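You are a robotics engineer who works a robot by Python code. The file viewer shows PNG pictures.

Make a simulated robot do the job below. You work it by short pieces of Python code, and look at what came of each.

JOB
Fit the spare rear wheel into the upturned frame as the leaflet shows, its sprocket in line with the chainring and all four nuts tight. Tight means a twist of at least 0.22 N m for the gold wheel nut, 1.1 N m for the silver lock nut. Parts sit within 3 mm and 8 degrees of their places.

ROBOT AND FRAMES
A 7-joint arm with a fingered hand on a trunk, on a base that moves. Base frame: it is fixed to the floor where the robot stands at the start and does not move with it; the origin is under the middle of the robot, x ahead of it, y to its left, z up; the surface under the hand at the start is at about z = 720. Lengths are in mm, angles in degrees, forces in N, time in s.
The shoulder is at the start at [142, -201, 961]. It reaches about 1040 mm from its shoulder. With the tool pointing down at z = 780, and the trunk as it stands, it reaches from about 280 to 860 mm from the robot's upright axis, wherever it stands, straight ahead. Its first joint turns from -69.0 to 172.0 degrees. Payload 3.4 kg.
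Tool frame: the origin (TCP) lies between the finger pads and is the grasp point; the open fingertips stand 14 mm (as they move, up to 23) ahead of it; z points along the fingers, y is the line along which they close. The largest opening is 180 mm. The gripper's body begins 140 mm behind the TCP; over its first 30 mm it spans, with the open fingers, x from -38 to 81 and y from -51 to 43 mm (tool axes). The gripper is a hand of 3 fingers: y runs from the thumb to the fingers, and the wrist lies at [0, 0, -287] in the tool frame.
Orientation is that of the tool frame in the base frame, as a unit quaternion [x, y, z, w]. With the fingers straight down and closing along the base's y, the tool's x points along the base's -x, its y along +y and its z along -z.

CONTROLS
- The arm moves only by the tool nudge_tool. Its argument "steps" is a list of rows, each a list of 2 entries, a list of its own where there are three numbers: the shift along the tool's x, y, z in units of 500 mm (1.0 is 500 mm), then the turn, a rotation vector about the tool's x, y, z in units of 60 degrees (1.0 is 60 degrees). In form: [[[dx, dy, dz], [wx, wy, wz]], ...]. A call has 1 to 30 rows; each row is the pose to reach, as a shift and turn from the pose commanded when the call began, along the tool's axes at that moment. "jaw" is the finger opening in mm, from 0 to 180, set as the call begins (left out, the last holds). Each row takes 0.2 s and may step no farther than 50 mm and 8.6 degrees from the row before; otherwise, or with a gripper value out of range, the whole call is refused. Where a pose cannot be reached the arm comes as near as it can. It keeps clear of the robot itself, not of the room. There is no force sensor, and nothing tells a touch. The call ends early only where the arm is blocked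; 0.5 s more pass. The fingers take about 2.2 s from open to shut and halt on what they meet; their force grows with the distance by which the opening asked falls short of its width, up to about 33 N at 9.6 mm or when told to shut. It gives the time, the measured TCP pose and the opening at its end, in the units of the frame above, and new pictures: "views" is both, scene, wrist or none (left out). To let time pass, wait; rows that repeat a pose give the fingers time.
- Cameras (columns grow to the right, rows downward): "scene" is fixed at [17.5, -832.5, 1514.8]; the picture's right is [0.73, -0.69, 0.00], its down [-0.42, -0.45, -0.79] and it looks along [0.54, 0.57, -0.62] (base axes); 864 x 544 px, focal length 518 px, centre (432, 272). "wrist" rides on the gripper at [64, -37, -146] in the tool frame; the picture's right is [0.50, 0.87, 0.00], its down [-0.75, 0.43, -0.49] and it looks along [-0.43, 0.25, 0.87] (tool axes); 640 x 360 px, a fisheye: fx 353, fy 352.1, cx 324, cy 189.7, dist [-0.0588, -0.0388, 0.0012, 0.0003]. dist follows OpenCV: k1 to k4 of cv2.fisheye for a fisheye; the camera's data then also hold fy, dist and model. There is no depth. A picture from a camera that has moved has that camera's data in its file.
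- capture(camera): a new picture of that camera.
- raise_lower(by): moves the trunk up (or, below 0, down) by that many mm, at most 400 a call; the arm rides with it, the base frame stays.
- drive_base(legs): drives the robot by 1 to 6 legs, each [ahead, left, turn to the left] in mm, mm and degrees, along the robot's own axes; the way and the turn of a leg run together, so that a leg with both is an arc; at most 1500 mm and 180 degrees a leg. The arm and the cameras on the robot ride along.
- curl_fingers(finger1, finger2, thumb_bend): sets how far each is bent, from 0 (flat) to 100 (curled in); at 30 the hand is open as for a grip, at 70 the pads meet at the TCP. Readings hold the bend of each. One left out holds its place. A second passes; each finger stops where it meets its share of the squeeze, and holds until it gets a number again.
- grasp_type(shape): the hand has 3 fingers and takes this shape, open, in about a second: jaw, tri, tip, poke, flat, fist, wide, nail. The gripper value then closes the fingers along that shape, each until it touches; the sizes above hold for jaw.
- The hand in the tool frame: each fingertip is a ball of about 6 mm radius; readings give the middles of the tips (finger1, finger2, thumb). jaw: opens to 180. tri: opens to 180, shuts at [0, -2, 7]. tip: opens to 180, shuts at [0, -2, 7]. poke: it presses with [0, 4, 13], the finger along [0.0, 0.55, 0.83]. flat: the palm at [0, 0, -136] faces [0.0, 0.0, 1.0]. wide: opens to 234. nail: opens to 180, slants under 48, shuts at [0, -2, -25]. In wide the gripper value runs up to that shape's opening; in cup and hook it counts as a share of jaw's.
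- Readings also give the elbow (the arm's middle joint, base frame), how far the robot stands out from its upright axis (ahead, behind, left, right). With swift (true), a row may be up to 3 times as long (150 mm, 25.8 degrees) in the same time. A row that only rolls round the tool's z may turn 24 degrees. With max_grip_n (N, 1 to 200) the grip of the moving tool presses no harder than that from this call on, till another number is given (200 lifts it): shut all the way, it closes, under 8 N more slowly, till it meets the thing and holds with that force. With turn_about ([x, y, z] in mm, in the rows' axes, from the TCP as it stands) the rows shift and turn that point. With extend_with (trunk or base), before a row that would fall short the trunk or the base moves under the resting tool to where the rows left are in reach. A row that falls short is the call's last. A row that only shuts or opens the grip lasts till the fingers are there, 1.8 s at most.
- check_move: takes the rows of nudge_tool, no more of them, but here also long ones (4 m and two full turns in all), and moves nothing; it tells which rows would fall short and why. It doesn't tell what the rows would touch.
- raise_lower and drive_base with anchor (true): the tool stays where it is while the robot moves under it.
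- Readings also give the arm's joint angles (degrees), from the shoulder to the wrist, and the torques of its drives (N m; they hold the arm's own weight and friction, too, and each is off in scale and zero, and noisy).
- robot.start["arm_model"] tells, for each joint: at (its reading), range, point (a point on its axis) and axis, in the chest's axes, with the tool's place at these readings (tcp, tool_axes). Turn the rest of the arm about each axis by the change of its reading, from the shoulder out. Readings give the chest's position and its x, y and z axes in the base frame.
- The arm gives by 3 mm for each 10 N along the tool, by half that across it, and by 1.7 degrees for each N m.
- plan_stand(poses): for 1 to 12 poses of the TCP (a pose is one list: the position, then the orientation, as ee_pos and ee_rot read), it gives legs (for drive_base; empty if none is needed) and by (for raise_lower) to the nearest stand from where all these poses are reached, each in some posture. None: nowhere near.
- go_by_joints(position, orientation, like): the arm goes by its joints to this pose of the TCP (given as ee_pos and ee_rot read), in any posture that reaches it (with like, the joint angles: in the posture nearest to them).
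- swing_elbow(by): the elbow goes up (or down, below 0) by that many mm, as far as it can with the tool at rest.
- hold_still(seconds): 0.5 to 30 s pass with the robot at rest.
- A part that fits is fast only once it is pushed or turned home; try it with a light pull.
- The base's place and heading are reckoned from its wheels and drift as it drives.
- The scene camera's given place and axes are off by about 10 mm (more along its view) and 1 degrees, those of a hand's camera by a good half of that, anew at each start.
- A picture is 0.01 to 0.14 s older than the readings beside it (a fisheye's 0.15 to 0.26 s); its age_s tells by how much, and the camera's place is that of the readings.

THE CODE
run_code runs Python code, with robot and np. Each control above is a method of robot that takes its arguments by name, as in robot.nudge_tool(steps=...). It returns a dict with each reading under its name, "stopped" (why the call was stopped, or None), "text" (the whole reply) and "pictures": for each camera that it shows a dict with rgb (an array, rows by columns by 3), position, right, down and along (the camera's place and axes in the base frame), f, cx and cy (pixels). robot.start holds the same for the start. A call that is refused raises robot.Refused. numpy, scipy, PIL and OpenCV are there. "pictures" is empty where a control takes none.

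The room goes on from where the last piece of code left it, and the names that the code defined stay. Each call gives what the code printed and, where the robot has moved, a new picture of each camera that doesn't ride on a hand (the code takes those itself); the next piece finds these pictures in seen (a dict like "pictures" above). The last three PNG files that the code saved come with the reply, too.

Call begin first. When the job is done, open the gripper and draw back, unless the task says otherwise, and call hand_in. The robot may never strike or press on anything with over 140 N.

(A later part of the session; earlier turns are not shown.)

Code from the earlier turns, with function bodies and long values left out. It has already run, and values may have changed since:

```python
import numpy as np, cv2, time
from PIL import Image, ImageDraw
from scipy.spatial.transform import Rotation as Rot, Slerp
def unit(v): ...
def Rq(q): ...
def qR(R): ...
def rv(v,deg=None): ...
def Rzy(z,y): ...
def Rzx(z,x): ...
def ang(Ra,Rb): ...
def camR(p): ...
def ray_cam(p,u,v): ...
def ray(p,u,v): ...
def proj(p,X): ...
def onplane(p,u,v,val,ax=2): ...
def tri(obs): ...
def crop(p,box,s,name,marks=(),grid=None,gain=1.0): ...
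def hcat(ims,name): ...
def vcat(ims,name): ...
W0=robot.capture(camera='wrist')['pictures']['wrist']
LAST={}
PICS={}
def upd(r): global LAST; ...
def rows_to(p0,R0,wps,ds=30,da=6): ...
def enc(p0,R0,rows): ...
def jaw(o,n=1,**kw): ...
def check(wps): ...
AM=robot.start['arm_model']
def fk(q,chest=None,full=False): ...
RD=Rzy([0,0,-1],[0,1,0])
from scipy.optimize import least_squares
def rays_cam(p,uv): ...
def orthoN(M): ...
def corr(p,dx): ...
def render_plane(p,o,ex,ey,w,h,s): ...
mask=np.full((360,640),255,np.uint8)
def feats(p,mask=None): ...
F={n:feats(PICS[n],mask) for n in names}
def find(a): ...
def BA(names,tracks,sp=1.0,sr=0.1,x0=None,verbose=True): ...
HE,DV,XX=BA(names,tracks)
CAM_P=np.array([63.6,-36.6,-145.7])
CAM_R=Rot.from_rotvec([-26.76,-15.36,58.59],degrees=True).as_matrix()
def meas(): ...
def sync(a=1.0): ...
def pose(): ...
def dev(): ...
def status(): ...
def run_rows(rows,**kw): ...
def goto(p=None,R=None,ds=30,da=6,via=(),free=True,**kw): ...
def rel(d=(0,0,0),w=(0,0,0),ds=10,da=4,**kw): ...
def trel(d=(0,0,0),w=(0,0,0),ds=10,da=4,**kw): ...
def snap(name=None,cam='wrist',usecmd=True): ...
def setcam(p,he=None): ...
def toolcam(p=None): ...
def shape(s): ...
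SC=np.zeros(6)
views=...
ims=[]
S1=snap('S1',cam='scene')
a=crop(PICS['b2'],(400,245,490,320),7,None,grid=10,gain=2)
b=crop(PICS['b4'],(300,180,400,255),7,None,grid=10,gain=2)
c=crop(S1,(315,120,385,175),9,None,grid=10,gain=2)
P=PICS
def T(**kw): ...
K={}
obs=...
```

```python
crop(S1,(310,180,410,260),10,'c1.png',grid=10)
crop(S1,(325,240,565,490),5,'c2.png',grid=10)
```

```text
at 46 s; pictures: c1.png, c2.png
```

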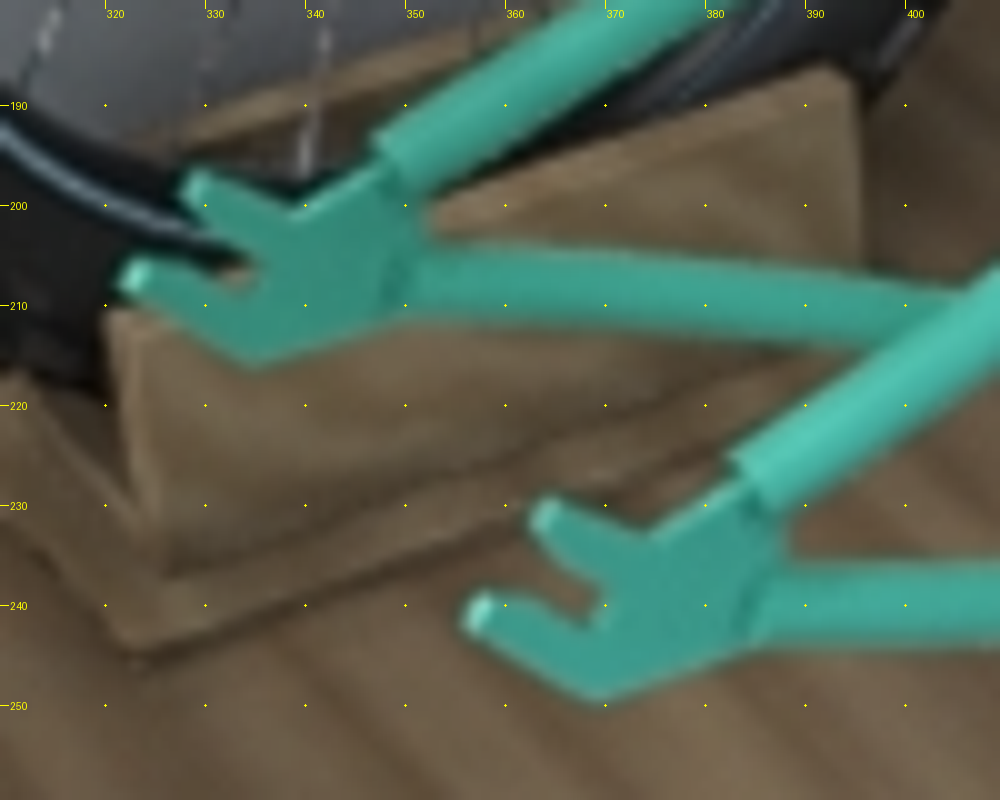

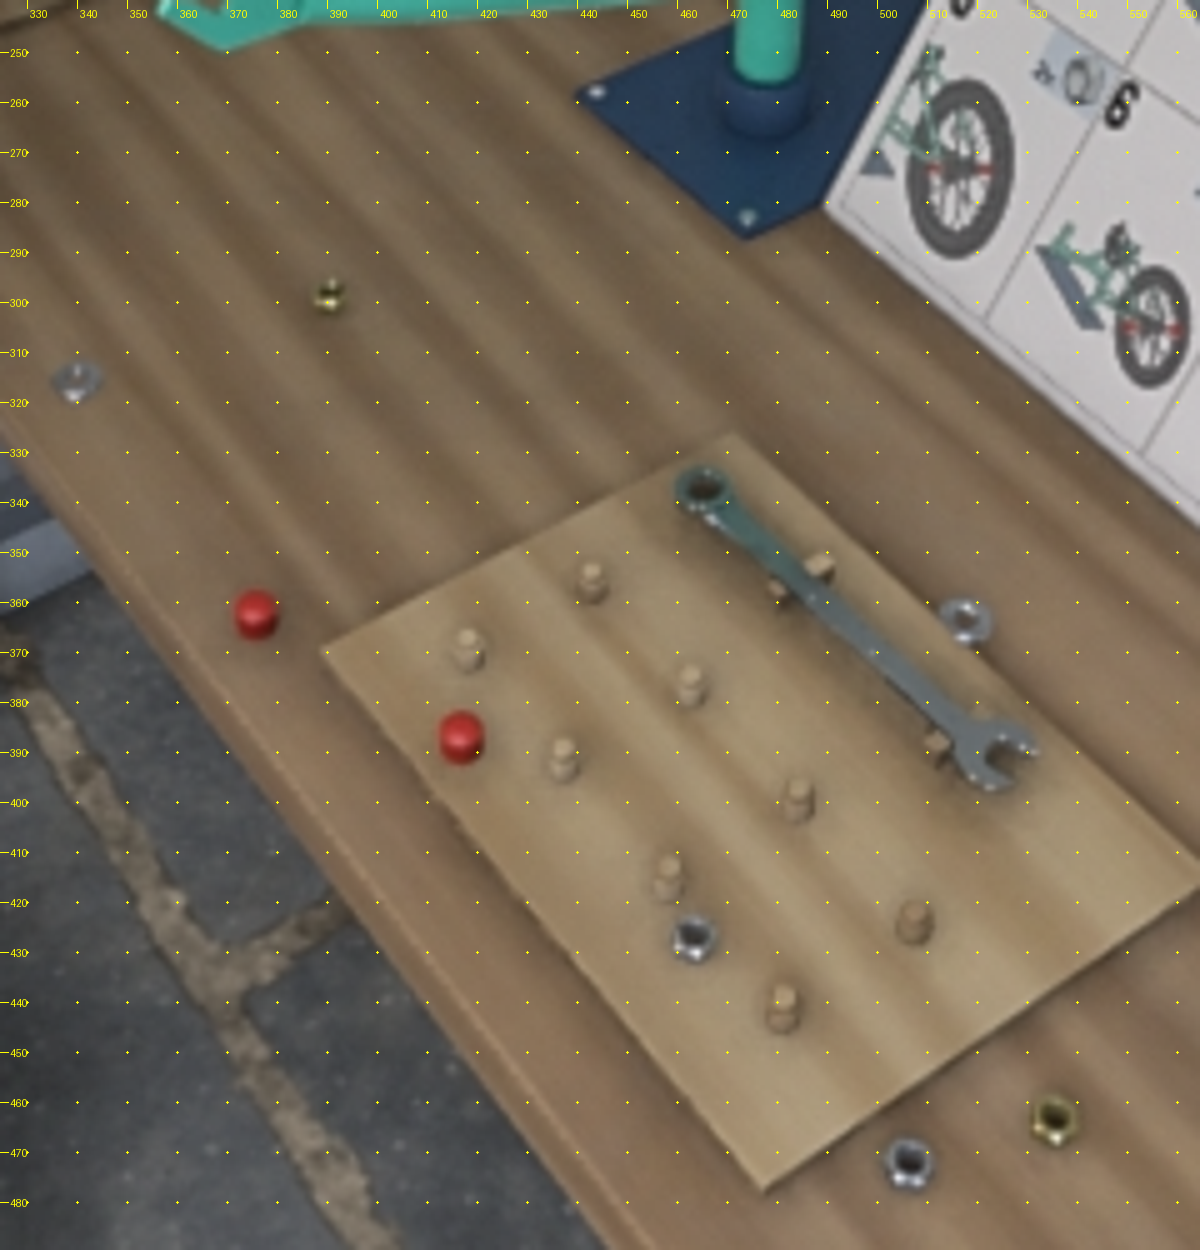

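```python
src5 = r'''
import scipy.sparse as sps, scipy.sparse.linalg as sla
def fproj(c,fs=1.0):
    r=np.maximum(np.hypot(c[:,0],c[:,1]),1e-9); t=np.arctan2(r,c[:,2]); k=W0['dist']
    td=t*(1+k[0]*t**2+k[1]*t**4+k[2]*t**6+k[3]*t**8)
    return np.column_stack([W0['cx']+fs*W0['f']*td*c[:,0]/r,W0['cy']+fs*W0['fy']*td*c[:,1]/r])
def BA2(tracks,sig=None,sp=0.6,sr=0.08,sf=1e-5,verbose=True,he0=None,fixhe=False,its=25):
    """tracks: list of [(name,(u,v))]; name 'S' is the scene camera"""
    names=sorted({n for t in tracks for n,_ in t if n!='S'}); idx={n:i for i,n in enumerate(names)}; nv=len(names)
    Sraw=robot.start['pictures']['scene']
    X0=np.array([tri([(PICS[n] if n!='S' else corr(Sraw,SC),*uv) for n,uv in t])[0] for t in tracks])
    ov=np.array([idx.get(n,-1) for t in tracks for n,uv in t]); ot=np.array([j for j,t in enumerate(tracks) for _ in t]); ouv=np.array([uv for t in tracks for n,uv in t],float)
    sg=np.array([0.3 if sig is None else sig[j] for j in ot])[:,None]
    P0=np.array([PICS[n]['P'] for n in names]); R0=np.array([PICS[n]['R'] for n in names]); w=ov>=0; no=len(ov)
    def f(g,dv,X):
        Rt=Rot.from_rotvec(dv[:,3:],degrees=True).as_matrix()@R0; Pt=P0+dv[:,:3]
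        Pc=Pt+Rt@(CAM_P+CAM_R@g[:3]); Rc=Rt@(CAM_R@rv(g[3:6])); out=np.zeros((no,2))
        out[w]=fproj(np.einsum('ni,nij->nj',X[ot[w]]-Pc[ov[w]],Rc[ov[w]]),1+g[12])
        if (~w).any(): out[~w]=proj(corr(Sraw,g[6:12]),X[ot[~w]])
        return (out-ouv)/sg
    g=np.concatenate([HE if he0 is None else he0,SC,[0]]); dv=np.zeros((nv,6)); X=X0.copy()
    pg=np.array([6,6,6,.7,.7,.7,10,10,20,1,1,1,sf]); g0=np.zeros(13)
    if fixhe: g0=g.copy(); pg[:12]=1e-4
    pv=np.tile([sp]*3+[sr]*3,nv); N=13+6*nv+3*len(X); rows=np.arange(2*no)
    for it in range(its):
        r=f(g,dv,X); nn=np.linalg.norm(r,axis=1); wt=np.ones(no) if it<1 else 1/np.sqrt(1+nn**2/(4 if it>4 else 40)); W=np.repeat(wt,2)
        rr=[];cc=[];vv=[];h=1e-4
        for k in range(13):
            gg=g.copy(); gg[k]+=h; rr.append(rows); cc.append(np.full(2*no,k)); vv.append((f(gg,dv,X)-r).ravel()/h*W)
        for k in range(6):
            d=dv.copy(); d[:,k]+=h; rr.append(rows); cc.append(13+6*np.repeat(np.maximum(ov,0),2)+k); vv.append((f(g,d,X)-r).ravel()/h*W)
        for k in range(3):
            d=X.copy(); d[:,k]+=h; rr.append(rows); cc.append(13+6*nv+3*np.repeat(ot,2)+k); vv.append((f(g,dv,d)-r).ravel()/h*W)
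        J=sps.csr_matrix((np.concatenate(vv),(np.concatenate(rr),np.concatenate(cc))),shape=(2*no,N))
        pr=np.concatenate([1/pg**2,1/pv**2,np.full(3*len(X),1e-6)])
        H=(J.T@J+sps.diags(pr)).tocsc(); b=J.T@(r.ravel()*W)+pr*np.concatenate([g-g0,dv.ravel(),np.zeros(3*len(X))])
        dx=-sla.spsolve(H,b); g+=dx[:13]; dv+=dx[13:13+6*nv].reshape(nv,6); X+=dx[13+6*nv:].reshape(-1,3)
    r=f(g,dv,X)*sg; lu=sla.splu(H); sd=np.sqrt(np.diag(lu.solve(np.eye(N,13))[:13]))
    if verbose:
        print('med px',np.median(np.linalg.norm(r,axis=1)),'\ng',g,'f%',g[12]*100,'\nsd',sd)
        for n,d in zip(names,dv): print(n,d,(ov==idx[n]).sum())
    return g,dict(zip(names,dv)),X,r,ot
def make_tracks(names,F,thr=5,ratio=0.72,minlen=3):
    par={}
    def find(a):
        while par.setdefault(a,a)!=a: a=par[a]
        return a
    bf=cv2.BFMatcher()
    for i,a in enumerate(names):
        for b in names[i+1:]:
            for m,m2 in bf.knnMatch(F[a][1],F[b][1],k=2):
                if m.distance<ratio*m2.distance:
                    try: X,e=tri([(PICS[a],*F[a][0][m.queryIdx]),(PICS[b],*F[b][0][m.trainIdx])])
                    except Exception: continue
                    if max(e)<thr and 650<X[2]<1200 and 300<X[0]<1200:
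                        par[find((a,tuple(np.round(F[a][0][m.queryIdx],2))))]=find((b,tuple(np.round(F[b][0][m.trainIdx],2))))
    tr={}
    for k in list(par): tr.setdefault(find(k),[]).append(k)
    out=[t for t in tr.values() if len(t)>=minlen and len({x[0] for x in t})==len(t)]
    return [t for t in out if max(tri([(PICS[n],*uv) for n,uv in t])[1])<thr]
'''
open('util5.py','w').write(src5); exec(src5)
names=['a0','a1','a2','a3','a4','a5','a6','a7','b1','b2','b3','b4']
for n in names:
    if n not in F: F[n]=feats(PICS[n],mask)
tracks=make_tracks(names,F)
man=dict(obs)
man.update(Rlo=dict(b1=(353.8,233.7),b2=(374.2,108),b3=(269.4,101.3)),Rup=dict(b1=(342.2,249.8),b2=(364.5,128),b3=(266,124.5)),
Llo=dict(b1=(362.2,279.8),b2=(457.8,174.8),b3=(418.7,122.5),b4=(256,57)),Lup=dict(b1=(354,292),b2=(451.5,191.8),b3=(417.3,144.6),b4=(246,75.6)),
scr1=dict(b3=(279.5,163.7),a1=(355,266),b1=(154.5,141)),scr2=dict(b3=(340.2,170.6),b4=(186.7,91.5),a1=(399,290.5)))
sc=dict(Rlo=(357.4,240.7),Rup=(363.8,230.8),Llo=(322.8,207),Lup=(328.8,197.7),scr1=(474,283),scr2=(443.8,257.8),washerA=(340,315.8),goldA=(390.3,298.8),capA=(375.6,362.4),capB=(416.6,387),silvA=(463.2,427.6),silvB=(506.4,472.2),goldB=(535.4,463.4),washerB=(517.6,363.8))
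for k,v in sc.items(): man[k]=dict(man[k],S=v)
mk=list(man); mt=[list(man[k].items()) for k in mk]
for sf in (0.02,1e-5):
    g,dv,X,r,ot=BA2(mt+tracks,sig=[0.4]*len(mt)+[0.3]*len(tracks),sf=sf)
for j,k in enumerate(mk): print(k,X[j],np.linalg.norm(r[ot==j],axis=1))
```

```text
med px 0.1914654138196816 
g [  3.36   7.36   3.13  -0.33   0.67   0.21   4.34   3.09 -16.71  -0.61  -0.15   0.71  -0.  ] f% -0.45476895539684803 
sd [0.4  0.67 0.8  0.05 0.06 0.06 2.49 2.89 1.69 0.15 0.14 0.09 0.  ]
a0 [-0.94 -0.39  0.74  0.15  0.05 -0.09] 376
a1 [-0.7   0.88 -0.31  0.12 -0.09 -0.06] 375
a2 [-1.22 -0.28 -0.24  0.1   0.23 -0.17] 450
a3 [ 0.34 -0.2   0.81 -0.1  -0.04  0.08] 385
a4 [ 1.67 -0.58  0.44 -0.14 -0.07 -0.01] 179
a5 [-0.73  0.38 -0.05 -0.08  0.1   0.22] 132
a6 [ 0.22 -0.78 -0.42 -0.02 -0.04 -0.3 ] 190
a7 [ 0.91  1.27 -1.55  0.1  -0.02  0.23] 206
b1 [ 0.35 -0.57 -0.41 -0.12 -0.03 -0.28] 77
b2 [-0.01  1.13  0.56 -0.11  0.04  0.39] 282
b3 [ 0.39 -0.23  0.63  0.06 -0.11  0.03] 266
b4 [-0.3  -0.61 -0.2  -0.08  0.06 -0.08] 14
med px 0.18992545741102568 
g [  3.56   7.45   1.51  -0.29   0.62   0.2    3.28   2.19 -14.9   -0.68  -0.09   0.69  -0.  ] f% -4.928184595683004e-05 
sd [0.4  0.67 0.74 0.05 0.06 0.06 2.48 2.89 1.64 0.15 0.14 0.08 0.  ]
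a0 [-0.91 -0.42  0.92  0.13  0.06 -0.11] 376
a1 [-0.71  0.97 -0.2   0.14 -0.09 -0.06] 375
a2 [-1.19 -0.21 -0.38  0.13  0.25 -0.14] 450
a3 [ 0.4  -0.23  0.67 -0.07 -0.03  0.16] 385
a4 [ 1.7  -0.62  0.35 -0.1  -0.1   0.03] 179
a5 [-0.75  0.45 -0.02 -0.11  0.06  0.26] 132
a6 [ 0.15 -0.67 -0.56  0.   -0.06 -0.33] 190
a7 [ 0.98  1.42 -1.56  0.14 -0.04  0.23] 206
b1 [ 0.32 -0.64 -0.43 -0.14 -0.03 -0.34] 77
b2 [-0.03  0.91  0.59 -0.14  0.06  0.37] 282
b3 [ 0.34 -0.32  0.74  0.01 -0.1  -0.  ] 266
b4 [-0.31 -0.61 -0.11 -0.15  0.09 -0.14] 14
washerA [435.65 -89.09 726.84] [0.09 0.27 0.17 0.11 0.65 0.3 ]
goldA [ 548.64 -128.28  731.56] [0.6  0.25 0.48 0.55 0.33 0.37 0.19]
capA [ 403.66 -255.76  732.31] [0.26 0.18 0.44 0.38 0.08]
capB [ 417.87 -363.39  738.8 ] [0.15 0.28 0.31 0.23]
silvA [ 418.21 -484.8   736.36] [0.31 0.13 0.28 0.44 0.21]
goldB [ 457.99 -613.56  729.01] [0.26 0.18 0.21 0.26 0.07]
silvB [ 410.55 -590.49  729.5 ] [0.24 0.47 0.26 0.09]
washerB [ 610.86 -453.11  724.55] [0.4  0.9  0.86 0.11 0.48 0.38]
Rlo [ 437.44 -191.82  981.72] [0.33 0.33 0.16 0.25]
Rup [ 452.56 -194.35  997.37] [0.46 0.09 0.23 0.05]
Llo [458.84 -51.86 982.25] [0.46 0.32 0.07 0.07 0.15]
Lup [473.59 -54.37 998.12] [0.34 0.21 0.17 0.35 0.13]
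scr1 [ 726.3  -225.64  732.46] [0.07 0.44 0.52 0.21]
scr2 [ 743.82 -105.39  733.75] [0.3  0.56 0.41 0.17]
at 46 s; pictures: none, as the robot has not moved
```

```python
HE=g[:6].copy(); SC=g[6:12].copy()
for n in names:
    p=PICS[n]; p['P']=p['P']+dv[n][:3]; p['R']=rv(dv[n][3:])@p['R']; setcam(p)
KP={k:X[j] for j,k in enumerate(mk)}
S1=snap('S1',cam='scene')
print('axle near end',T(b2=(416,267.5),S1=(367.6,160.6)))
for nm,uv,z in [('wall floor',(0,520),0),('wall floor',(90,478),0),('wall floor',(305,378),0),('table corner far-left',(247,219),724),('table edge',(480,537),724),('table corner',(770,322),724),('table2',(657,403),724)]:
    print(nm,onplane(S1,*uv,z))
a=crop(S1,(255,45,435,250),5,None,grid=10,gain=1.3); b=crop(PICS['b4'],(230,60,470,345),3.6,None,grid=20,gain=1.3)
hcat([a,b],'c1.png')
```

```text
axle near end (array([679.4 ,  90.59, 954.52]), [0.0, 0.0])
wall floor [-419.88  585.89    0.  ]
wall floor [-184.01  543.57    0.  ]
wall floor [528.68 414.16   0.  ]
table corner far-left [481.4  425.05 724.  ]
table edge [ 304.04 -629.1   724.  ]
table corner [1098.26 -758.55  724.  ]
table2 [ 722.35 -693.27  724.  ]
at 46 s; pictures: c1.png
```

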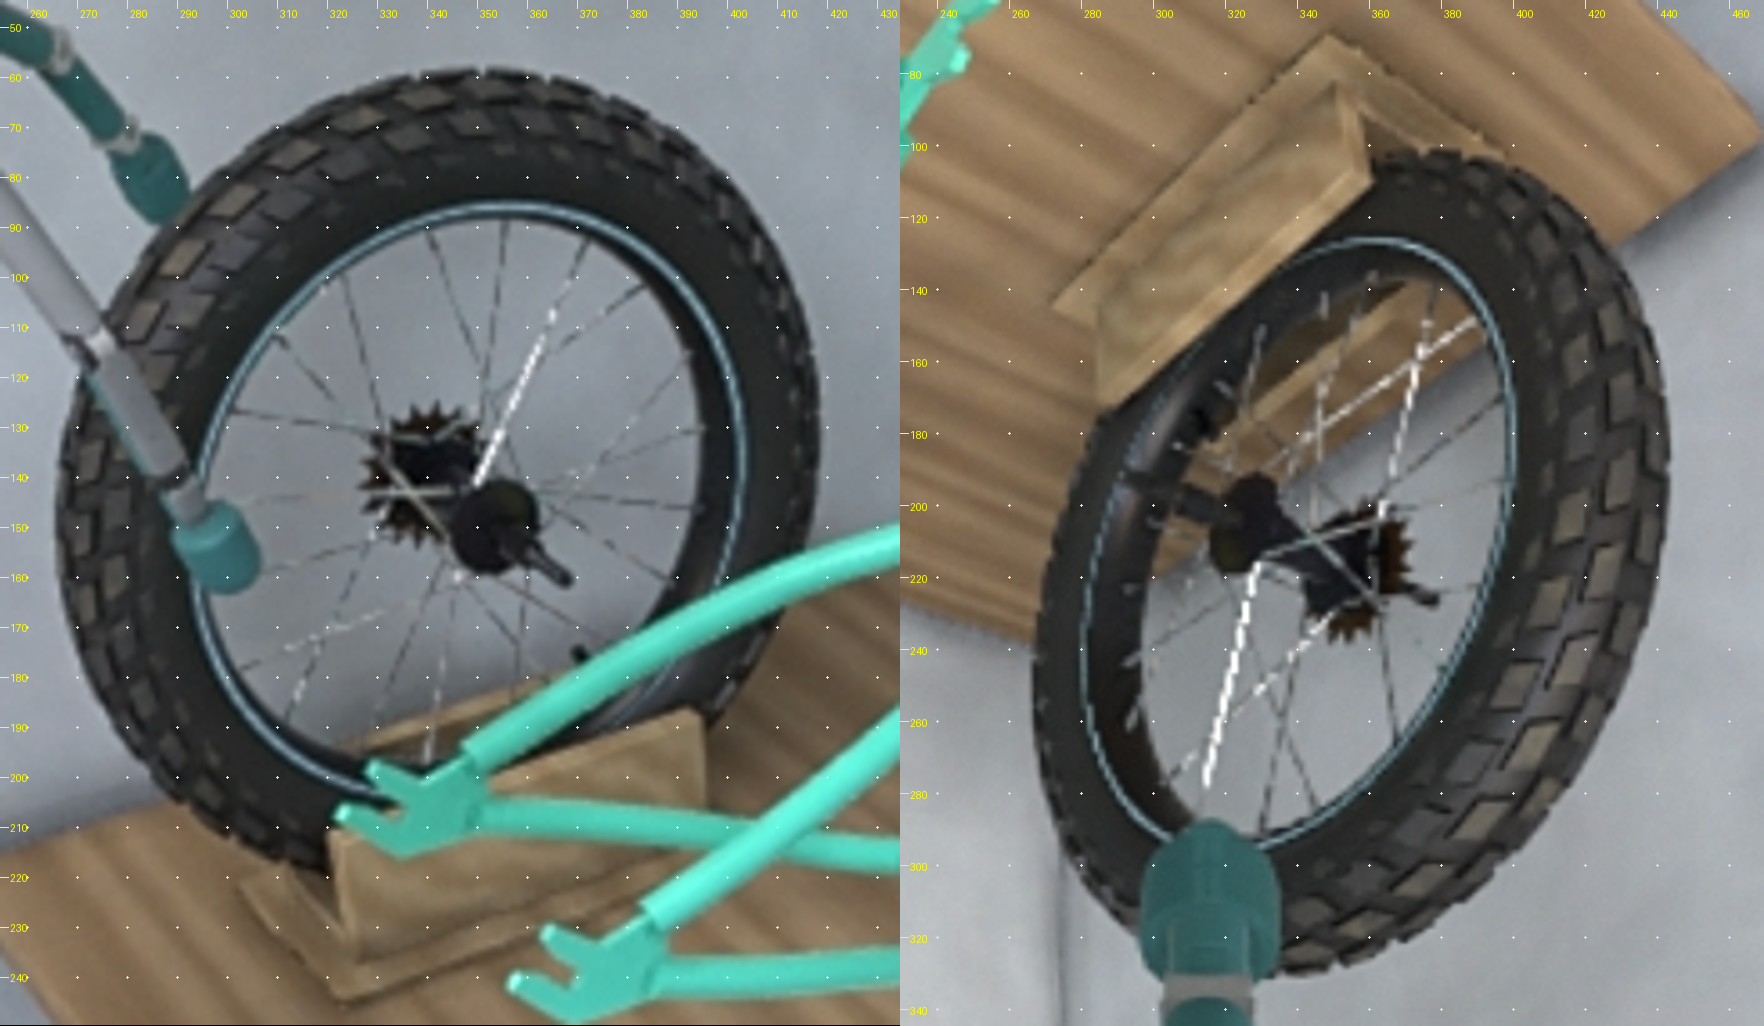

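```python
def stripe_pts(p,box,thr=12):
    a=p['rgb'].astype(float); x0,y0,x1,y1=box
    g=cv2.GaussianBlur(a,(0,0),0.6); bl=cv2.morphologyEx(g[...,2].astype(np.float32),cv2.MORPH_TOPHAT,np.ones((5,5)))
    m=(bl>25)&(g[...,2]-g[...,0]>thr)&(g[...,2]-g[...,1]>2)
    ys,xs=np.nonzero(m[y0:y1,x0:x1]); return np.column_stack([xs+x0,ys+y0]).astype(float)
def circ(c,n,r,N=720):
    n=unit(n); a=unit(np.cross(n,[0,0,1]) if abs(n[2])<.9 else np.cross(n,[1,0,0])); b=np.cross(n,a); t=np.linspace(0,2*np.pi,N,endpoint=False)
    return np.array(c)+r*(np.cos(t)[:,None]*a+np.sin(t)[:,None]*b)
from scipy.spatial import cKDTree
def fit_ring(obs,c,n,r,fixr=False):
    n=unit(n); a=unit(np.cross(n,[0,0,1])); b=np.cross(n,a)
    def res(x):
        nn=unit(n+a*x[3]/100+b*x[4]/100); out=[]
        for p,uv in obs:
            d=rays_cam(p,uv)@camR(p).T; t=((x[:3]-p['position'])@nn)/(d@nn); Xp=p['position']+d*t[:,None]-x[:3]
            Q=x[:3]+Xp/np.linalg.norm(Xp,axis=1)[:,None]*(r if fixr else x[5]); tg=np.cross(nn,Xp); tg/=np.linalg.norm(tg,axis=1)[:,None]
            q=proj(p,Q); tt=proj(p,Q+tg*.1)-q; tt/=np.linalg.norm(tt,axis=1)[:,None]
            e=uv-q; out.append(e[:,0]*tt[:,1]-e[:,1]*tt[:,0])
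        return np.concatenate(out)
    x=np.array([*c,0,0,r],float)
    for fs in (6,2,0.8): x=least_squares(res,x,loss='cauchy',f_scale=fs).x
    return x[:3],unit(n+a*x[3]/100+b*x[4]/100),x[5],np.median(abs(res(x)))
ob=[(S1,stripe_pts(S1,(285,80,410,210))),(PICS['b4'],stripe_pts(PICS['b4'],(275,120,405,300))),(PICS['b2'],stripe_pts(PICS['b2'],(365,200,520,360)))]
print([len(o[1]) for o in ob])
c,n,r,e=fit_ring(ob,(690,160,950),(0.16,1,0),150); print(c,n,r,e,np.degrees(np.arctan2(n[0],n[1])))
ims=[]
for (p,uv),box,s in zip(ob,[(255,45,435,250),(230,60,470,345),(350,160,550,360)],[3.5,2.6,3.5]):
    ims.append(crop(p,box,s,None,marks=list(proj(p,circ(c,n,r,60)))+[(*x,(255,255,0)) for x in proj(p,[c+n*t for t in range(-80,160,10)])],gain=1.3))
hcat(ims,'c1.png')
```

```text
[367, 255, 585]
[702.27 187.52 946.73] [0.15 0.99 0.  ] 155.42668084448738 0.5179176230842609 8.72563374232536
at 46 s; pictures: c1.png
```

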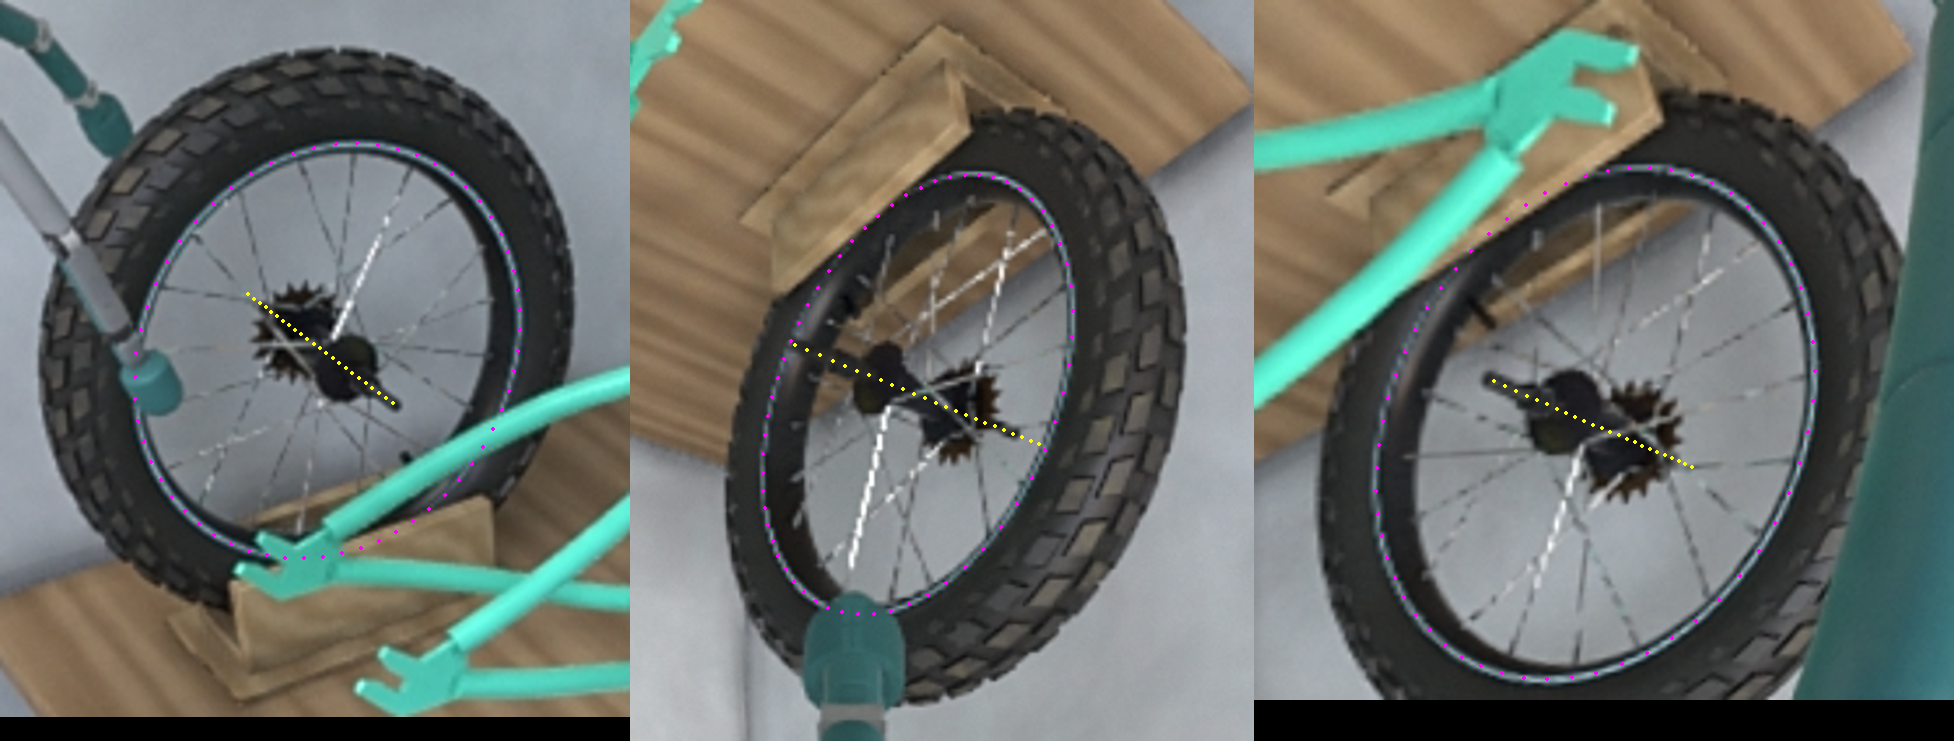

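```python
YAW=-8.65
FX=rv([0,0,YAW])@np.array([1.,0,0]); FY=rv([0,0,YAW])@np.array([0,1.,0]); FZ=np.array([0,0,1.])
WHEEL_C=c+n*21; 
Rt=rv([0,-20,0])@RD
print(check([([400,-300,1150],Rt),([480,-480,1000],rv([-25,0,0])@Rt)]))
goto([480,-480,1000],rv([-25,0,0])@Rt,via=[([400,-300,1150],Rt)]); status()
shape('nail'); jaw(30,2)
q=snap('Sh',cam='scene'); p0,R0=pose()
marks=[]
for z in range(0,-400,-20):
    cpt=p0+R0[:,2]*z; side=unit(np.cross(R0[:,2],cpt-q['position']))
    for s in range(-100,101,25): marks.append((*proj(q,cpt+side*s),(255,0,255) if s else (255,255,0)))
crop(q,(330,0,680,340),3.5,'c1.png',marks=marks)
```

```text
every row is in reach
fingertips at the last pose, as now bent (base frame): [[404.0, -451.0, 947.0], [562.0, -426.0, 999.0], [483.0, -569.0, 1034.0]]
t 50.6 pos [ 481.2 -478.1 1000.4] z [ 0.35 -0.39 -0.85] y [-0.    0.91 -0.42] dev [0.9  1.42 0.3 ] [ 0.09 -0.2   0.1 ] open 179.5 q [51.1, 119.2, 7.5, 113.7, -80.2, 98.2, 103.4] elbow [83.3, -535.4, 1147.4]
at 54 s; pictures: scene, c1.png
```

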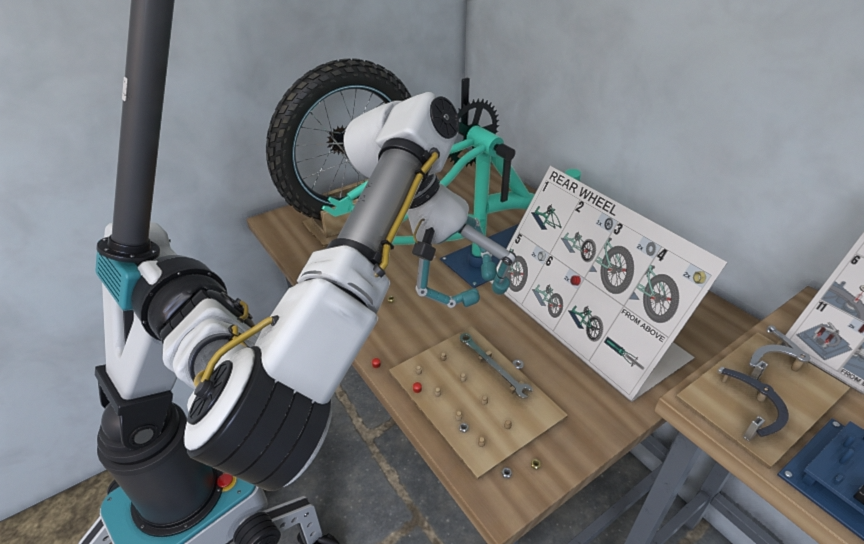

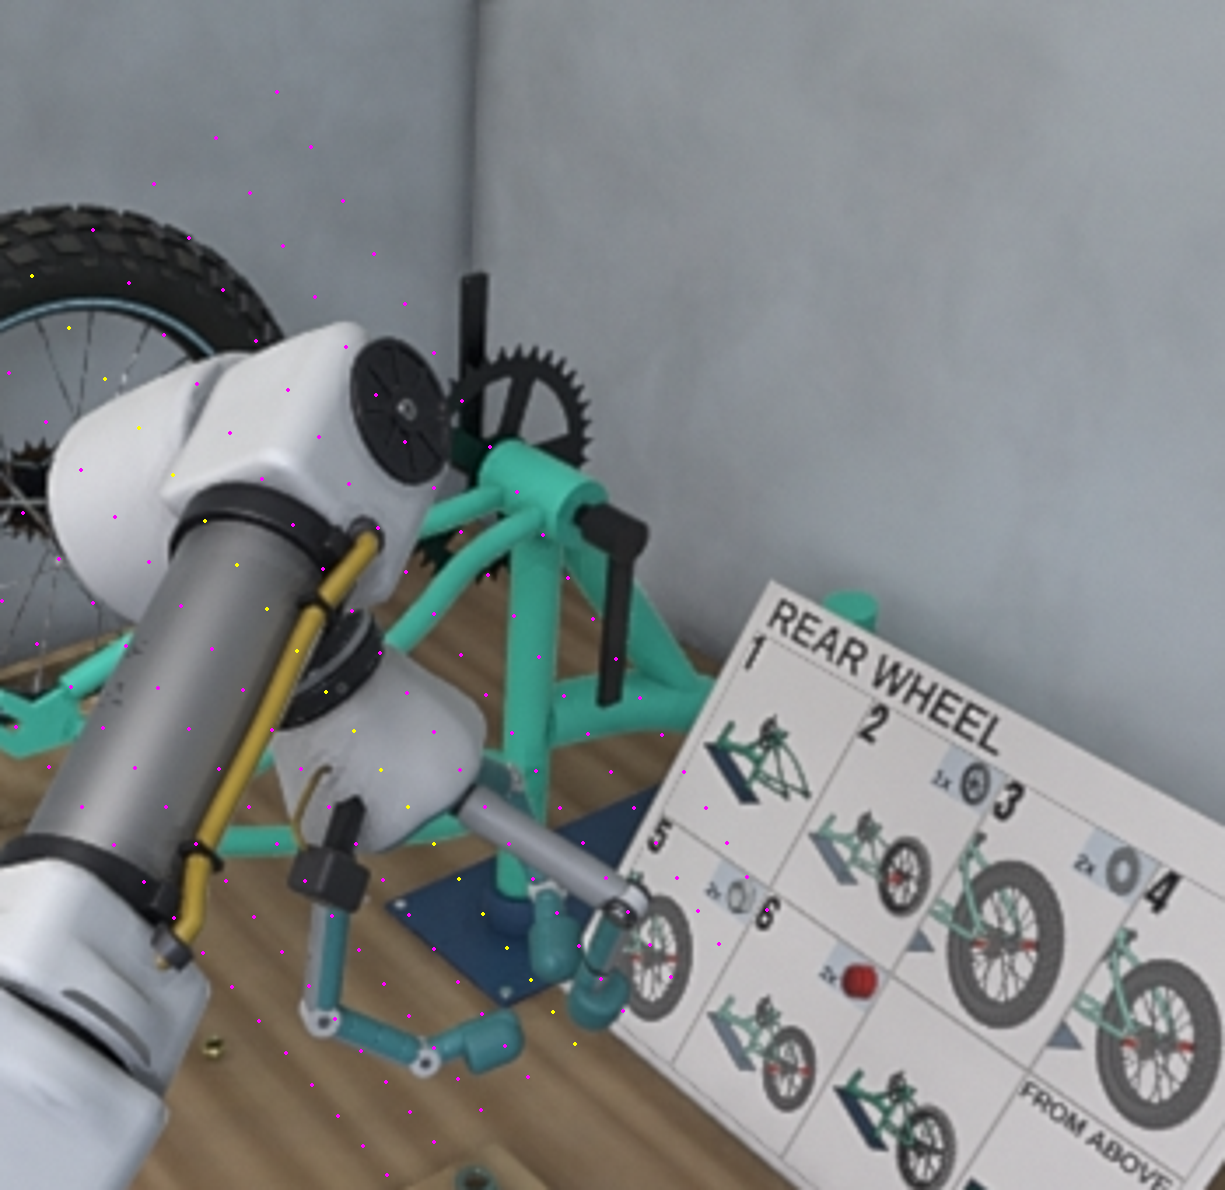

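```python
def teal(p):
    h=cv2.cvtColor(p['rgb'],cv2.COLOR_RGB2HSV).astype(int)
    return (h[...,0]>72)&(h[...,0]<90)&(h[...,1]>80)&(h[...,2]>70)
FO=np.array([467.5,-124.8,976.])   # rough axle centre in the frame
FM=np.column_stack([FX,FY,FZ])
gu,gv,gz=np.meshgrid(np.arange(-40,420,3.),np.arange(-96,97,3.),np.arange(-240,130,3.),indexing='ij')
G=np.column_stack([gu.ravel(),gv.ravel(),gz.ravel()])@FM.T+FO
cnt=np.zeros(len(G),int); bad=np.zeros(len(G),int)
for nme in ['S1','a0','a1','b1','b2','b3','b4']:
    p=PICS[nme]; tm=cv2.dilate(teal(p).astype(np.uint8),np.ones((2,2))); uv=np.round(proj(p,G)).astype(int); H,W=tm.shape
    ok=(uv[:,0]>=0)&(uv[:,0]<W)&(uv[:,1]>=0)&(uv[:,1]<H)&(((G-p['position'])@p['along'])>50); u=uv[:,0].clip(0,W-1); v=uv[:,1].clip(0,H-1)
    if nme!='S1': ok&=mask[v,u]>0
    t=tm[v,u]>0; cnt+=ok&t; bad+=ok&~t
FRAME=G[(cnt>=3)&(bad==0)]; print(len(FRAME))
L=(FRAME-FO)@FM
im=np.full((760+420,960,3),255,np.uint8)
for u,v,z in L:
    cv2.circle(im,(int((u+50)*2),int((130-z)*2)),2,(0,150,100),-1); cv2.circle(im,(int((u+50)*2),int(970-v*2)),2,(0,100,150),-1)
for u in range(-50,430,50): cv2.line(im,((u+50)*2,0),((u+50)*2,1180),(200,200,200)); cv2.putText(im,str(u),((u+50)*2,12),0,.4,(0,0,0))
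for z in range(-250,130,50): cv2.line(im,(0,(130-z)*2),(960,(130-z)*2),(200,200,200)); cv2.putText(im,str(z),(0,(130-z)*2),0,.4,(0,0,0))
for v in range(-100,101,50): cv2.line(im,(0,970-v*2),(960,970-v*2),(200,200,200)); cv2.putText(im,str(v),(0,970-v*2),0,.4,(0,0,0))
Image.fromarray(im).save('c1.png')
```

```text
71189
at 54 s; pictures: c1.png
```

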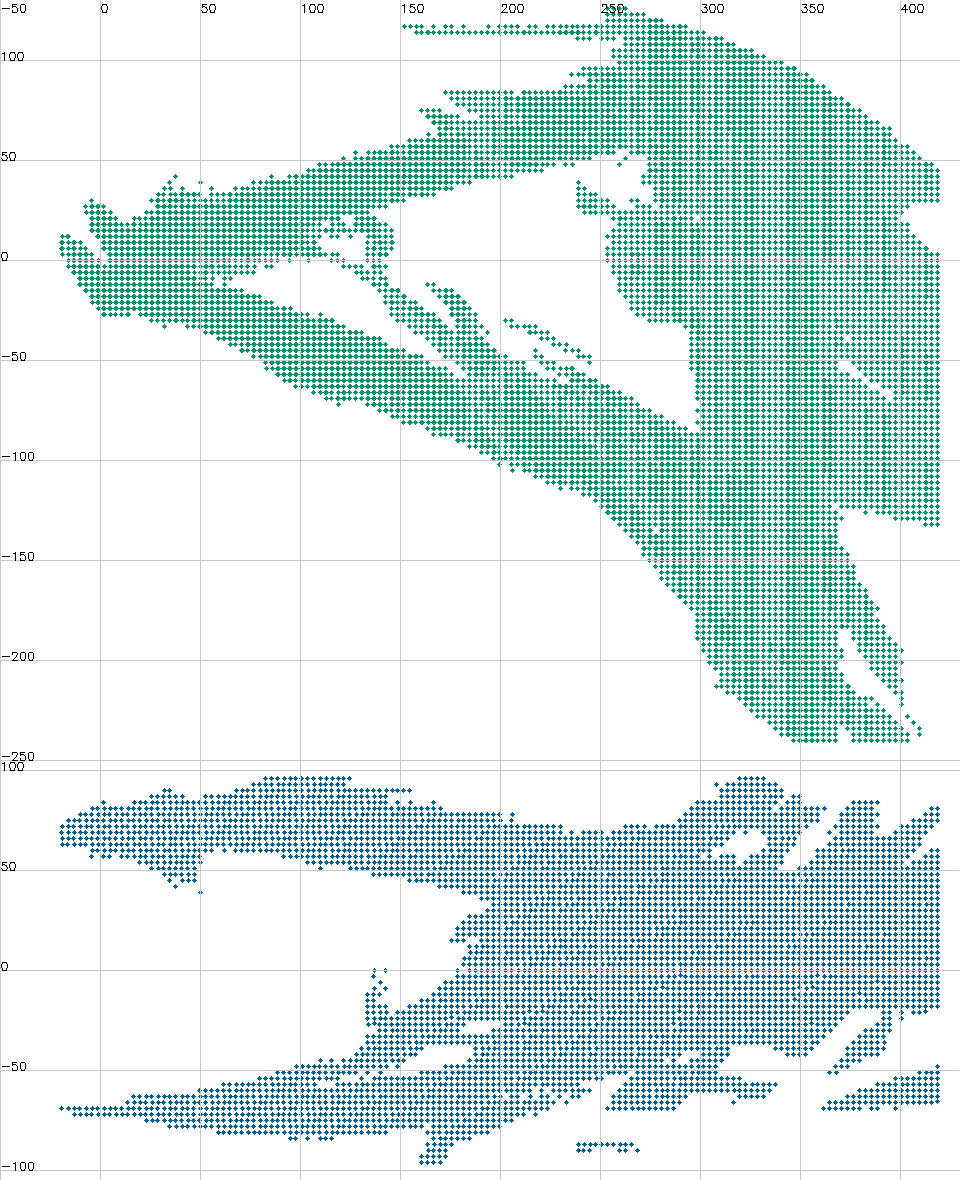

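```python
occ=((cnt>=3)&(bad==0)).reshape(gu.shape); occ2=occ&occ[:,::-1,:]
FRAME=G[occ2.ravel()]; print(len(FRAME))
src6 = r'''
from scipy.spatial import cKDTree
LO=np.array(AM['range'])[:,0]; HI=np.array(AM['range'])[:,1]
def chest(): return (np.array(LAST['chest position']),orthoN(np.array(LAST['chest axes']).T))
def ik(P,R,q0=None,ch=None,its=60):
    q=np.array(LAST['joint angles'] if q0 is None else q0,float); ch=chest() if ch is None else ch
    for _ in range(its):
        p,Rr,pts,ax=fk(q,ch,True)
        e=np.concatenate([P-p,200*Rot.from_matrix(R@orthoN(Rr).T).as_rotvec()])
        if np.linalg.norm(e)<0.3: break
        J=np.vstack([np.cross(ax,p-pts).T,200*ax.T]); w=np.ones(7)
        for k in range(3):
            Jw=J*w; dq=np.degrees(w*(Jw.T@np.linalg.solve(Jw@Jw.T+100*np.eye(6),e*min(1,80/np.linalg.norm(e)))))
            hit=((q+dq>HI)|(q+dq<LO))&(w>0)
            if not hit.any(): break
            w[hit]=0
        q=np.clip(q+dq,LO,HI)
    return q,np.linalg.norm(e)
def seg(a,b,r,st=15):
    n=max(2,int(np.linalg.norm(np.array(b)-a)/st)+1); return [(*(np.array(a)+(np.array(b)-a)*t),r) for t in np.linspace(0,1,n)]
def hand_spheres(P,R,kn=95,tipr=20,tipz=-25):
    S={}
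    T=lambda v:P+R@np.array(v,float)
    S['palm']=seg(T([0,0,-175]),T([0,0,-290]),50)
    S['cam']=[(*T([66,-38,-156]),26)]
    f=[]
    for a in (30,150,270):
        d=np.array([np.cos(np.radians(a)),np.sin(np.radians(a)),0]); z=np.array([0,0,1.])
        f+=seg(T(d*35-140*z),T(d*kn-(70 if tipz<0 else 55)*z),12)+seg(T(d*kn-(70 if tipz<0 else 55)*z),T(d*(tipr+30)+(tipz-3 if tipz<0 else -15)*z),10)
    S['fing']=f
    return S
def arm_spheres(q,ch=None):
    p,R,pts,ax=fk(q,chest() if ch is None else ch,True); S={}
    S['upper']=seg(pts[1],pts[3],60); S['elbow']=seg(pts[3]-ax[3]*35,pts[3]+ax[3]*35,70)
    S['fore']=seg(pts[3],pts[4],65)+seg(pts[4],pts[5],52); S['wrist']=seg(pts[5]-ax[5]*45,pts[5]+ax[5]*45,55)
    return S
OBS={}
def set_obs(name,pts): OBS[name]=cKDTree(pts)
def clear(S):
    out={}
    for k,v in S.items():
        v=np.array(v)
        for o,t in OBS.items():
            d=(t.query(v[:,:3])[0]-v[:,3]).min()
            if d<out.get(k,(1e9,))[0]: out[k]=(round(d),o)
    return out
def plan(wps,q0=None,ch=None,show=True,start=None,**hk):
    p0,R0=pose() if start is None else start; q=q0; worst={}; we=0; qs=[]
    for P,R in rows_to(p0,R0,wps,30,8):
        q,e=ik(P,R,q,ch); we=max(we,e); qs.append(q)
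        for k,v in clear({**hand_spheres(P,R,**hk),**arm_spheres(q,ch)}).items():
            if v[0]<worst.get(k,(1e9,))[0]: worst[k]=v
    if show: print('ikerr',round(we,1),'q',q.round(),worst)
    return q
def boxpts(o,ex,ey,st=10):
    nx=int(np.linalg.norm(ex)/st)+2; ny=int(np.linalg.norm(ey)/st)+2
    a,b=np.meshgrid(np.linspace(0,1,nx),np.linspace(0,1,ny)); return np.array(o,float)+a.reshape(-1,1)*np.array(ex,float)+b.reshape(-1,1)*np.array(ey,float)
def wheelpts(c,n):
    n=unit(n); out=[]
    for t in np.linspace(0,2*np.pi,16,endpoint=False): out.append(circ(c+n*30*np.sin(t),n,183+30*np.cos(t),150))
    for r in (30,60,90,120,150):
        for s in (-1,1): out.append(circ(c+s*n*(35-r/5),n,r,60))
    return np.vstack(out)
'''
open('util6.py','w').write(src6); exec(src6)
crank=[np.array(s[:3]) for s in seg(FO+FM@[300,-75,80],FO+FM@[300,-75,-60],0,5)+seg(FO+FM@[300,75,80],FO+FM@[300,75,220],0,5)]
set_obs('frame',np.vstack([FRAME[::2],crank,circ(FO+FM@[300,45,80],FY,80,100)]))
set_obs('table',boxpts([304,-680,724],FX*900,FY*1120))
set_obs('wall',boxpts([-420,575,0],np.array([1500,-272,0]),[0,0,2000],20))
set_obs('wheel',wheelpts(WHEEL_C,FY))
a=T(a3=(206,77),a1=(150,148.5),S1=(633,402))[0]; b=T(a3=(499,121),a1=(337,272),S1=(489,281))[0]; c2=T(a3=(187,313),S1=(727,262))[0]
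print(a,b,c2); set_obs('leaflet',boxpts(a,b-a,c2-a))
# candidate poses: two fingers down, thumb up
def tiltR(tilt,az,roll=0):
    h=rv([0,0,az])@np.array([1.,0,0]); z=h*np.sin(np.radians(tilt))-FZ*np.cos(np.radians(tilt)); y=-(h*np.cos(np.radians(tilt))+FZ*np.sin(np.radians(tilt)))
    return Rzy(z,y)@rv([0,0,roll])
for tgt in ('goldA','washerA'):
  for tilt in (10,15,20,25,30,35,40):
    for az in (-9,25):
        R=tiltR(tilt,az); Pp=KP[tgt]-R@[0,8,7]
        print(tgt,tilt,az,end=' '); q=plan([(Pp,R)],start=(Pp-R[:,2]*5,R),q0=ik(Pp,R,[35,125,10,100,-40,90,0],its=200)[0],kn=75,tipz=7,tipr=15)
```

```text
36754
[ 694.43 -659.86  721.33] [ 753.87 -248.91  736.21] [ 835.16 -684.28  990.21]
goldA 10 -9 ikerr 0.0 q [-21. 141.  47. 119. -74.  63.  75.] {'palm': (4, 'frame'), 'cam': (3, 'frame'), 'fing': (17, 'table'), 'upper': (170, 'frame'), 'elbow': (222, 'frame'), 'fore': (7, 'frame'), 'wrist': (-4, 'frame')}
goldA 10 25 ikerr 0.1 q [-10. 147.  30. 120. -61.  46.  29.] {'palm': (1, 'frame'), 'cam': (2, 'frame'), 'fing': (17, 'table'), 'upper': (185, 'frame'), 'elbow': (249, 'frame'), 'fore': (0, 'frame'), 'wrist': (-20, 'frame')}
goldA 15 -9 ikerr 0.0 q [-21. 141.  50. 123. -81.  64.  82.] {'palm': (4, 'frame'), 'cam': (9, 'frame'), 'fing': (15, 'table'), 'upper': (171, 'frame'), 'elbow': (223, 'frame'), 'fore': (4, 'frame'), 'wrist': (4, 'frame')}
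goldA 15 25 ikerr 0.1 q [ -8. 144.  29. 124. -68.  43.  35.] {'palm': (-10, 'frame'), 'cam': (1, 'frame'), 'fing': (15, 'table'), 'upper': (192, 'frame'), 'elbow': (262, 'frame'), 'fore': (-6, 'frame'), 'wrist': (-26, 'frame')}
goldA 20 -9 ikerr 0.0 q [-22. 140.  52. 127. -88.  65.  89.] {'palm': (8, 'frame'), 'cam': (14, 'frame'), 'fing': (13, 'table'), 'upper': (170, 'frame'), 'elbow': (221, 'frame'), 'fore': (-3, 'frame'), 'wrist': (7, 'frame')}
goldA 20 25 ikerr 0.3 q [ -7. 142.  29. 127. -76.  40.  41.] {'palm': (-23, 'frame'), 'cam': (1, 'frame'), 'fing': (13, 'table'), 'upper': (197, 'frame'), 'elbow': (273, 'frame'), 'fore': (-25, 'frame'), 'wrist': (-28, 'frame')}
goldA 25 -9 ikerr 0.0 q [-24. 140.  56. 130. -95.  68.  96.] {'palm': (11, 'frame'), 'cam': (20, 'frame'), 'fing': (12, 'table'), 'upper': (168, 'frame'), 'elbow': (216, 'frame'), 'fore': (-3, 'frame'), 'wrist': (5, 'frame')}
goldA 25 25 ikerr 0.0 q [ -6. 139.  29. 131. -85.  37.  49.] {'palm': (-31, 'frame'), 'cam': (5, 'frame'), 'fing': (12, 'table'), 'upper': (202, 'frame'), 'elbow': (282, 'frame'), 'fore': (-31, 'frame'), 'wrist': (-40, 'frame')}
goldA 30 -9 ikerr 0.1 q [ -26.  141.   59.  134. -102.   71.  103.] {'palm': (18, 'frame'), 'cam': (28, 'frame'), 'fing': (10, 'table'), 'upper': (163, 'frame'), 'elbow': (208, 'frame'), 'fore': (1, 'frame'), 'wrist': (1, 'frame')}
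goldA 30 25 ikerr 0.0 q [ -5. 138.  29. 135. -95.  35.  58.] {'palm': (-38, 'frame'), 'cam': (11, 'frame'), 'fing': (10, 'table'), 'upper': (205, 'frame'), 'elbow': (290, 'frame'), 'fore': (-33, 'frame'), 'wrist': (-43, 'frame')}
goldA 35 -9 ikerr 0.0 q [ -26.  143.   59.  138. -108.   74.  110.] {'palm': (30, 'frame'), 'cam': (37, 'frame'), 'fing': (8, 'table'), 'upper': (157, 'frame'), 'elbow': (198, 'frame'), 'fore': (5, 'frame'), 'wrist': (5, 'frame')}
goldA 35 25 ikerr 0.1 q [  -4.  136.   29.  139. -107.   35.   69.] {'palm': (-16, 'frame'), 'cam': (19, 'frame'), 'fing': (8, 'table'), 'upper': (208, 'frame'), 'elbow': (296, 'frame'), 'fore': (-14, 'frame'), 'wrist': (-38, 'frame')}
goldA 40 -9 ikerr 0.3 q [ -29.  144.   62.  142. -114.   80.  117.] {'palm': (46, 'frame'), 'cam': (45, 'frame'), 'fing': (6, 'table'), 'upper': (146, 'frame'), 'elbow': (182, 'frame'), 'fore': (6, 'frame'), 'wrist': (16, 'frame')}
goldA 40 25 ikerr 0.0 q [  -4.  135.   29.  143. -120.   36.   82.] {'palm': (5, 'frame'), 'cam': (29, 'frame'), 'fing': (6, 'table'), 'upper': (209, 'frame'), 'elbow': (299, 'frame'), 'fore': (9, 'frame'), 'wrist': (-30, 'frame')}
washerA 10 -9 ikerr 0.1 q [-28. 142.  64. 135. -80.  71.  99.] {'palm': (20, 'frame'), 'cam': (48, 'frame'), 'fing': (12, 'table'), 'upper': (154, 'frame'), 'elbow': (193, 'frame'), 'fore': (24, 'frame'), 'wrist': (0, 'frame')}
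washerA 10 25 ikerr 0.0 q [-10. 146.  42. 136. -72.  49.  55.] {'palm': (28, 'frame'), 'cam': (56, 'frame'), 'fing': (12, 'table'), 'upper': (185, 'frame'), 'elbow': (244, 'frame'), 'fore': (36, 'frame'), 'wrist': (20, 'frame')}
washerA 15 -9 ikerr 0.2 q [-30. 143.  67. 138. -85.  74. 106.] {'palm': (38, 'frame'), 'cam': (54, 'frame'), 'fing': (11, 'table'), 'upper': (148, 'frame'), 'elbow': (182, 'frame'), 'fore': (32, 'frame'), 'wrist': (17, 'frame')}
washerA 15 25 ikerr 0.1 q [ -9. 145.  42. 140. -79.  47.  62.] {'palm': (45, 'frame'), 'cam': (51, 'frame'), 'fing': (11, 'table'), 'upper': (190, 'frame'), 'elbow': (253, 'frame'), 'fore': (41, 'frame'), 'wrist': (28, 'frame')}
washerA 20 -9 ikerr 0.0 q [-37. 144.  76. 141. -91.  82. 113.] {'palm': (56, 'frame'), 'cam': (62, 'frame'), 'fing': (9, 'table'), 'upper': (133, 'frame'), 'elbow': (157, 'frame'), 'fore': (28, 'frame'), 'wrist': (36, 'frame')}
washerA 20 25 ikerr 0.0 q [-25. 134.  62. 144. -91.  63.  71.] {'palm': (52, 'frame'), 'cam': (48, 'frame'), 'fing': (9, 'table'), 'upper': (180, 'frame'), 'elbow': (236, 'frame'), 'fore': (37, 'frame'), 'wrist': (33, 'frame')}
washerA 25 -9 ikerr 2.2 q [-41. 147.  81. 144. -96.  88. 119.] {'palm': (74, 'frame'), 'cam': (71, 'frame'), 'fing': (7, 'table'), 'upper': (115, 'frame'), 'elbow': (128, 'frame'), 'fore': (22, 'frame'), 'wrist': (54, 'frame')}
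washerA 25 25 ikerr 27.8 q [-36. 131.  73. 140. -90.  71.  66.] {'palm': (62, 'frame'), 'cam': (49, 'frame'), 'fing': (7, 'table'), 'upper': (172, 'frame'), 'elbow': (225, 'frame'), 'fore': (18, 'frame'), 'wrist': (27, 'frame')}
washerA 30 -9 ikerr 62.3 q [-31. 131.  73. 140. -87.  78.  97.] {'palm': (91, 'frame'), 'cam': (83, 'frame'), 'fing': (5, 'table'), 'upper': (179, 'frame'), 'elbow': (234, 'frame'), 'fore': (39, 'frame'), 'wrist': (41, 'frame')}
washerA 30 25 ikerr 36.4 q [-20. 135.  56. 142. -90.  57.  68.] {'palm': (76, 'frame'), 'cam': (53, 'frame'), 'fing': (5, 'table'), 'upper': (185, 'frame'), 'elbow': (245, 'frame'), 'fore': (32, 'frame'), 'wrist': (24, 'frame')}
washerA 35 -9 ikerr 48.4 q [-37. 141.  78. 142. -94.  83. 110.] {'palm': (107, 'frame'), 'cam': (96, 'frame'), 'fing': (3, 'table'), 'upper': (143, 'frame'), 'elbow': (174, 'frame'), 'fore': (32, 'frame'), 'wrist': (41, 'frame')}
washerA 35 25 ikerr 45.2 q [ -4. 145.  38. 144. -90.  38.  71.] {'palm': (90, 'frame'), 'cam': (61, 'frame'), 'fing': (3, 'table'), 'upper': (200, 'frame'), 'elbow': (272, 'frame'), 'fore': (42, 'frame'), 'wrist': (22, 'frame')}
washerA 40 -9 ikerr 61.1 q [-25. 143.  69. 144. -92.  77. 112.] {'palm': (113, 'table'), 'cam': (109, 'frame'), 'fing': (1, 'table'), 'upper': (162, 'frame'), 'elbow': (198, 'frame'), 'fore': (62, 'frame'), 'wrist': (60, 'frame')}
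washerA 40 25 ikerr 63.8 q [ -4. 144.  36. 142. -90.  36.  68.] {'palm': (106, 'table'), 'cam': (71, 'frame'), 'fing': (1, 'table'), 'upper': (201, 'frame'), 'elbow': (276, 'frame'), 'fore': (33, 'frame'), 'wrist': (11, 'frame')}
at 54 s; pictures: none, as the robot has not moved
```

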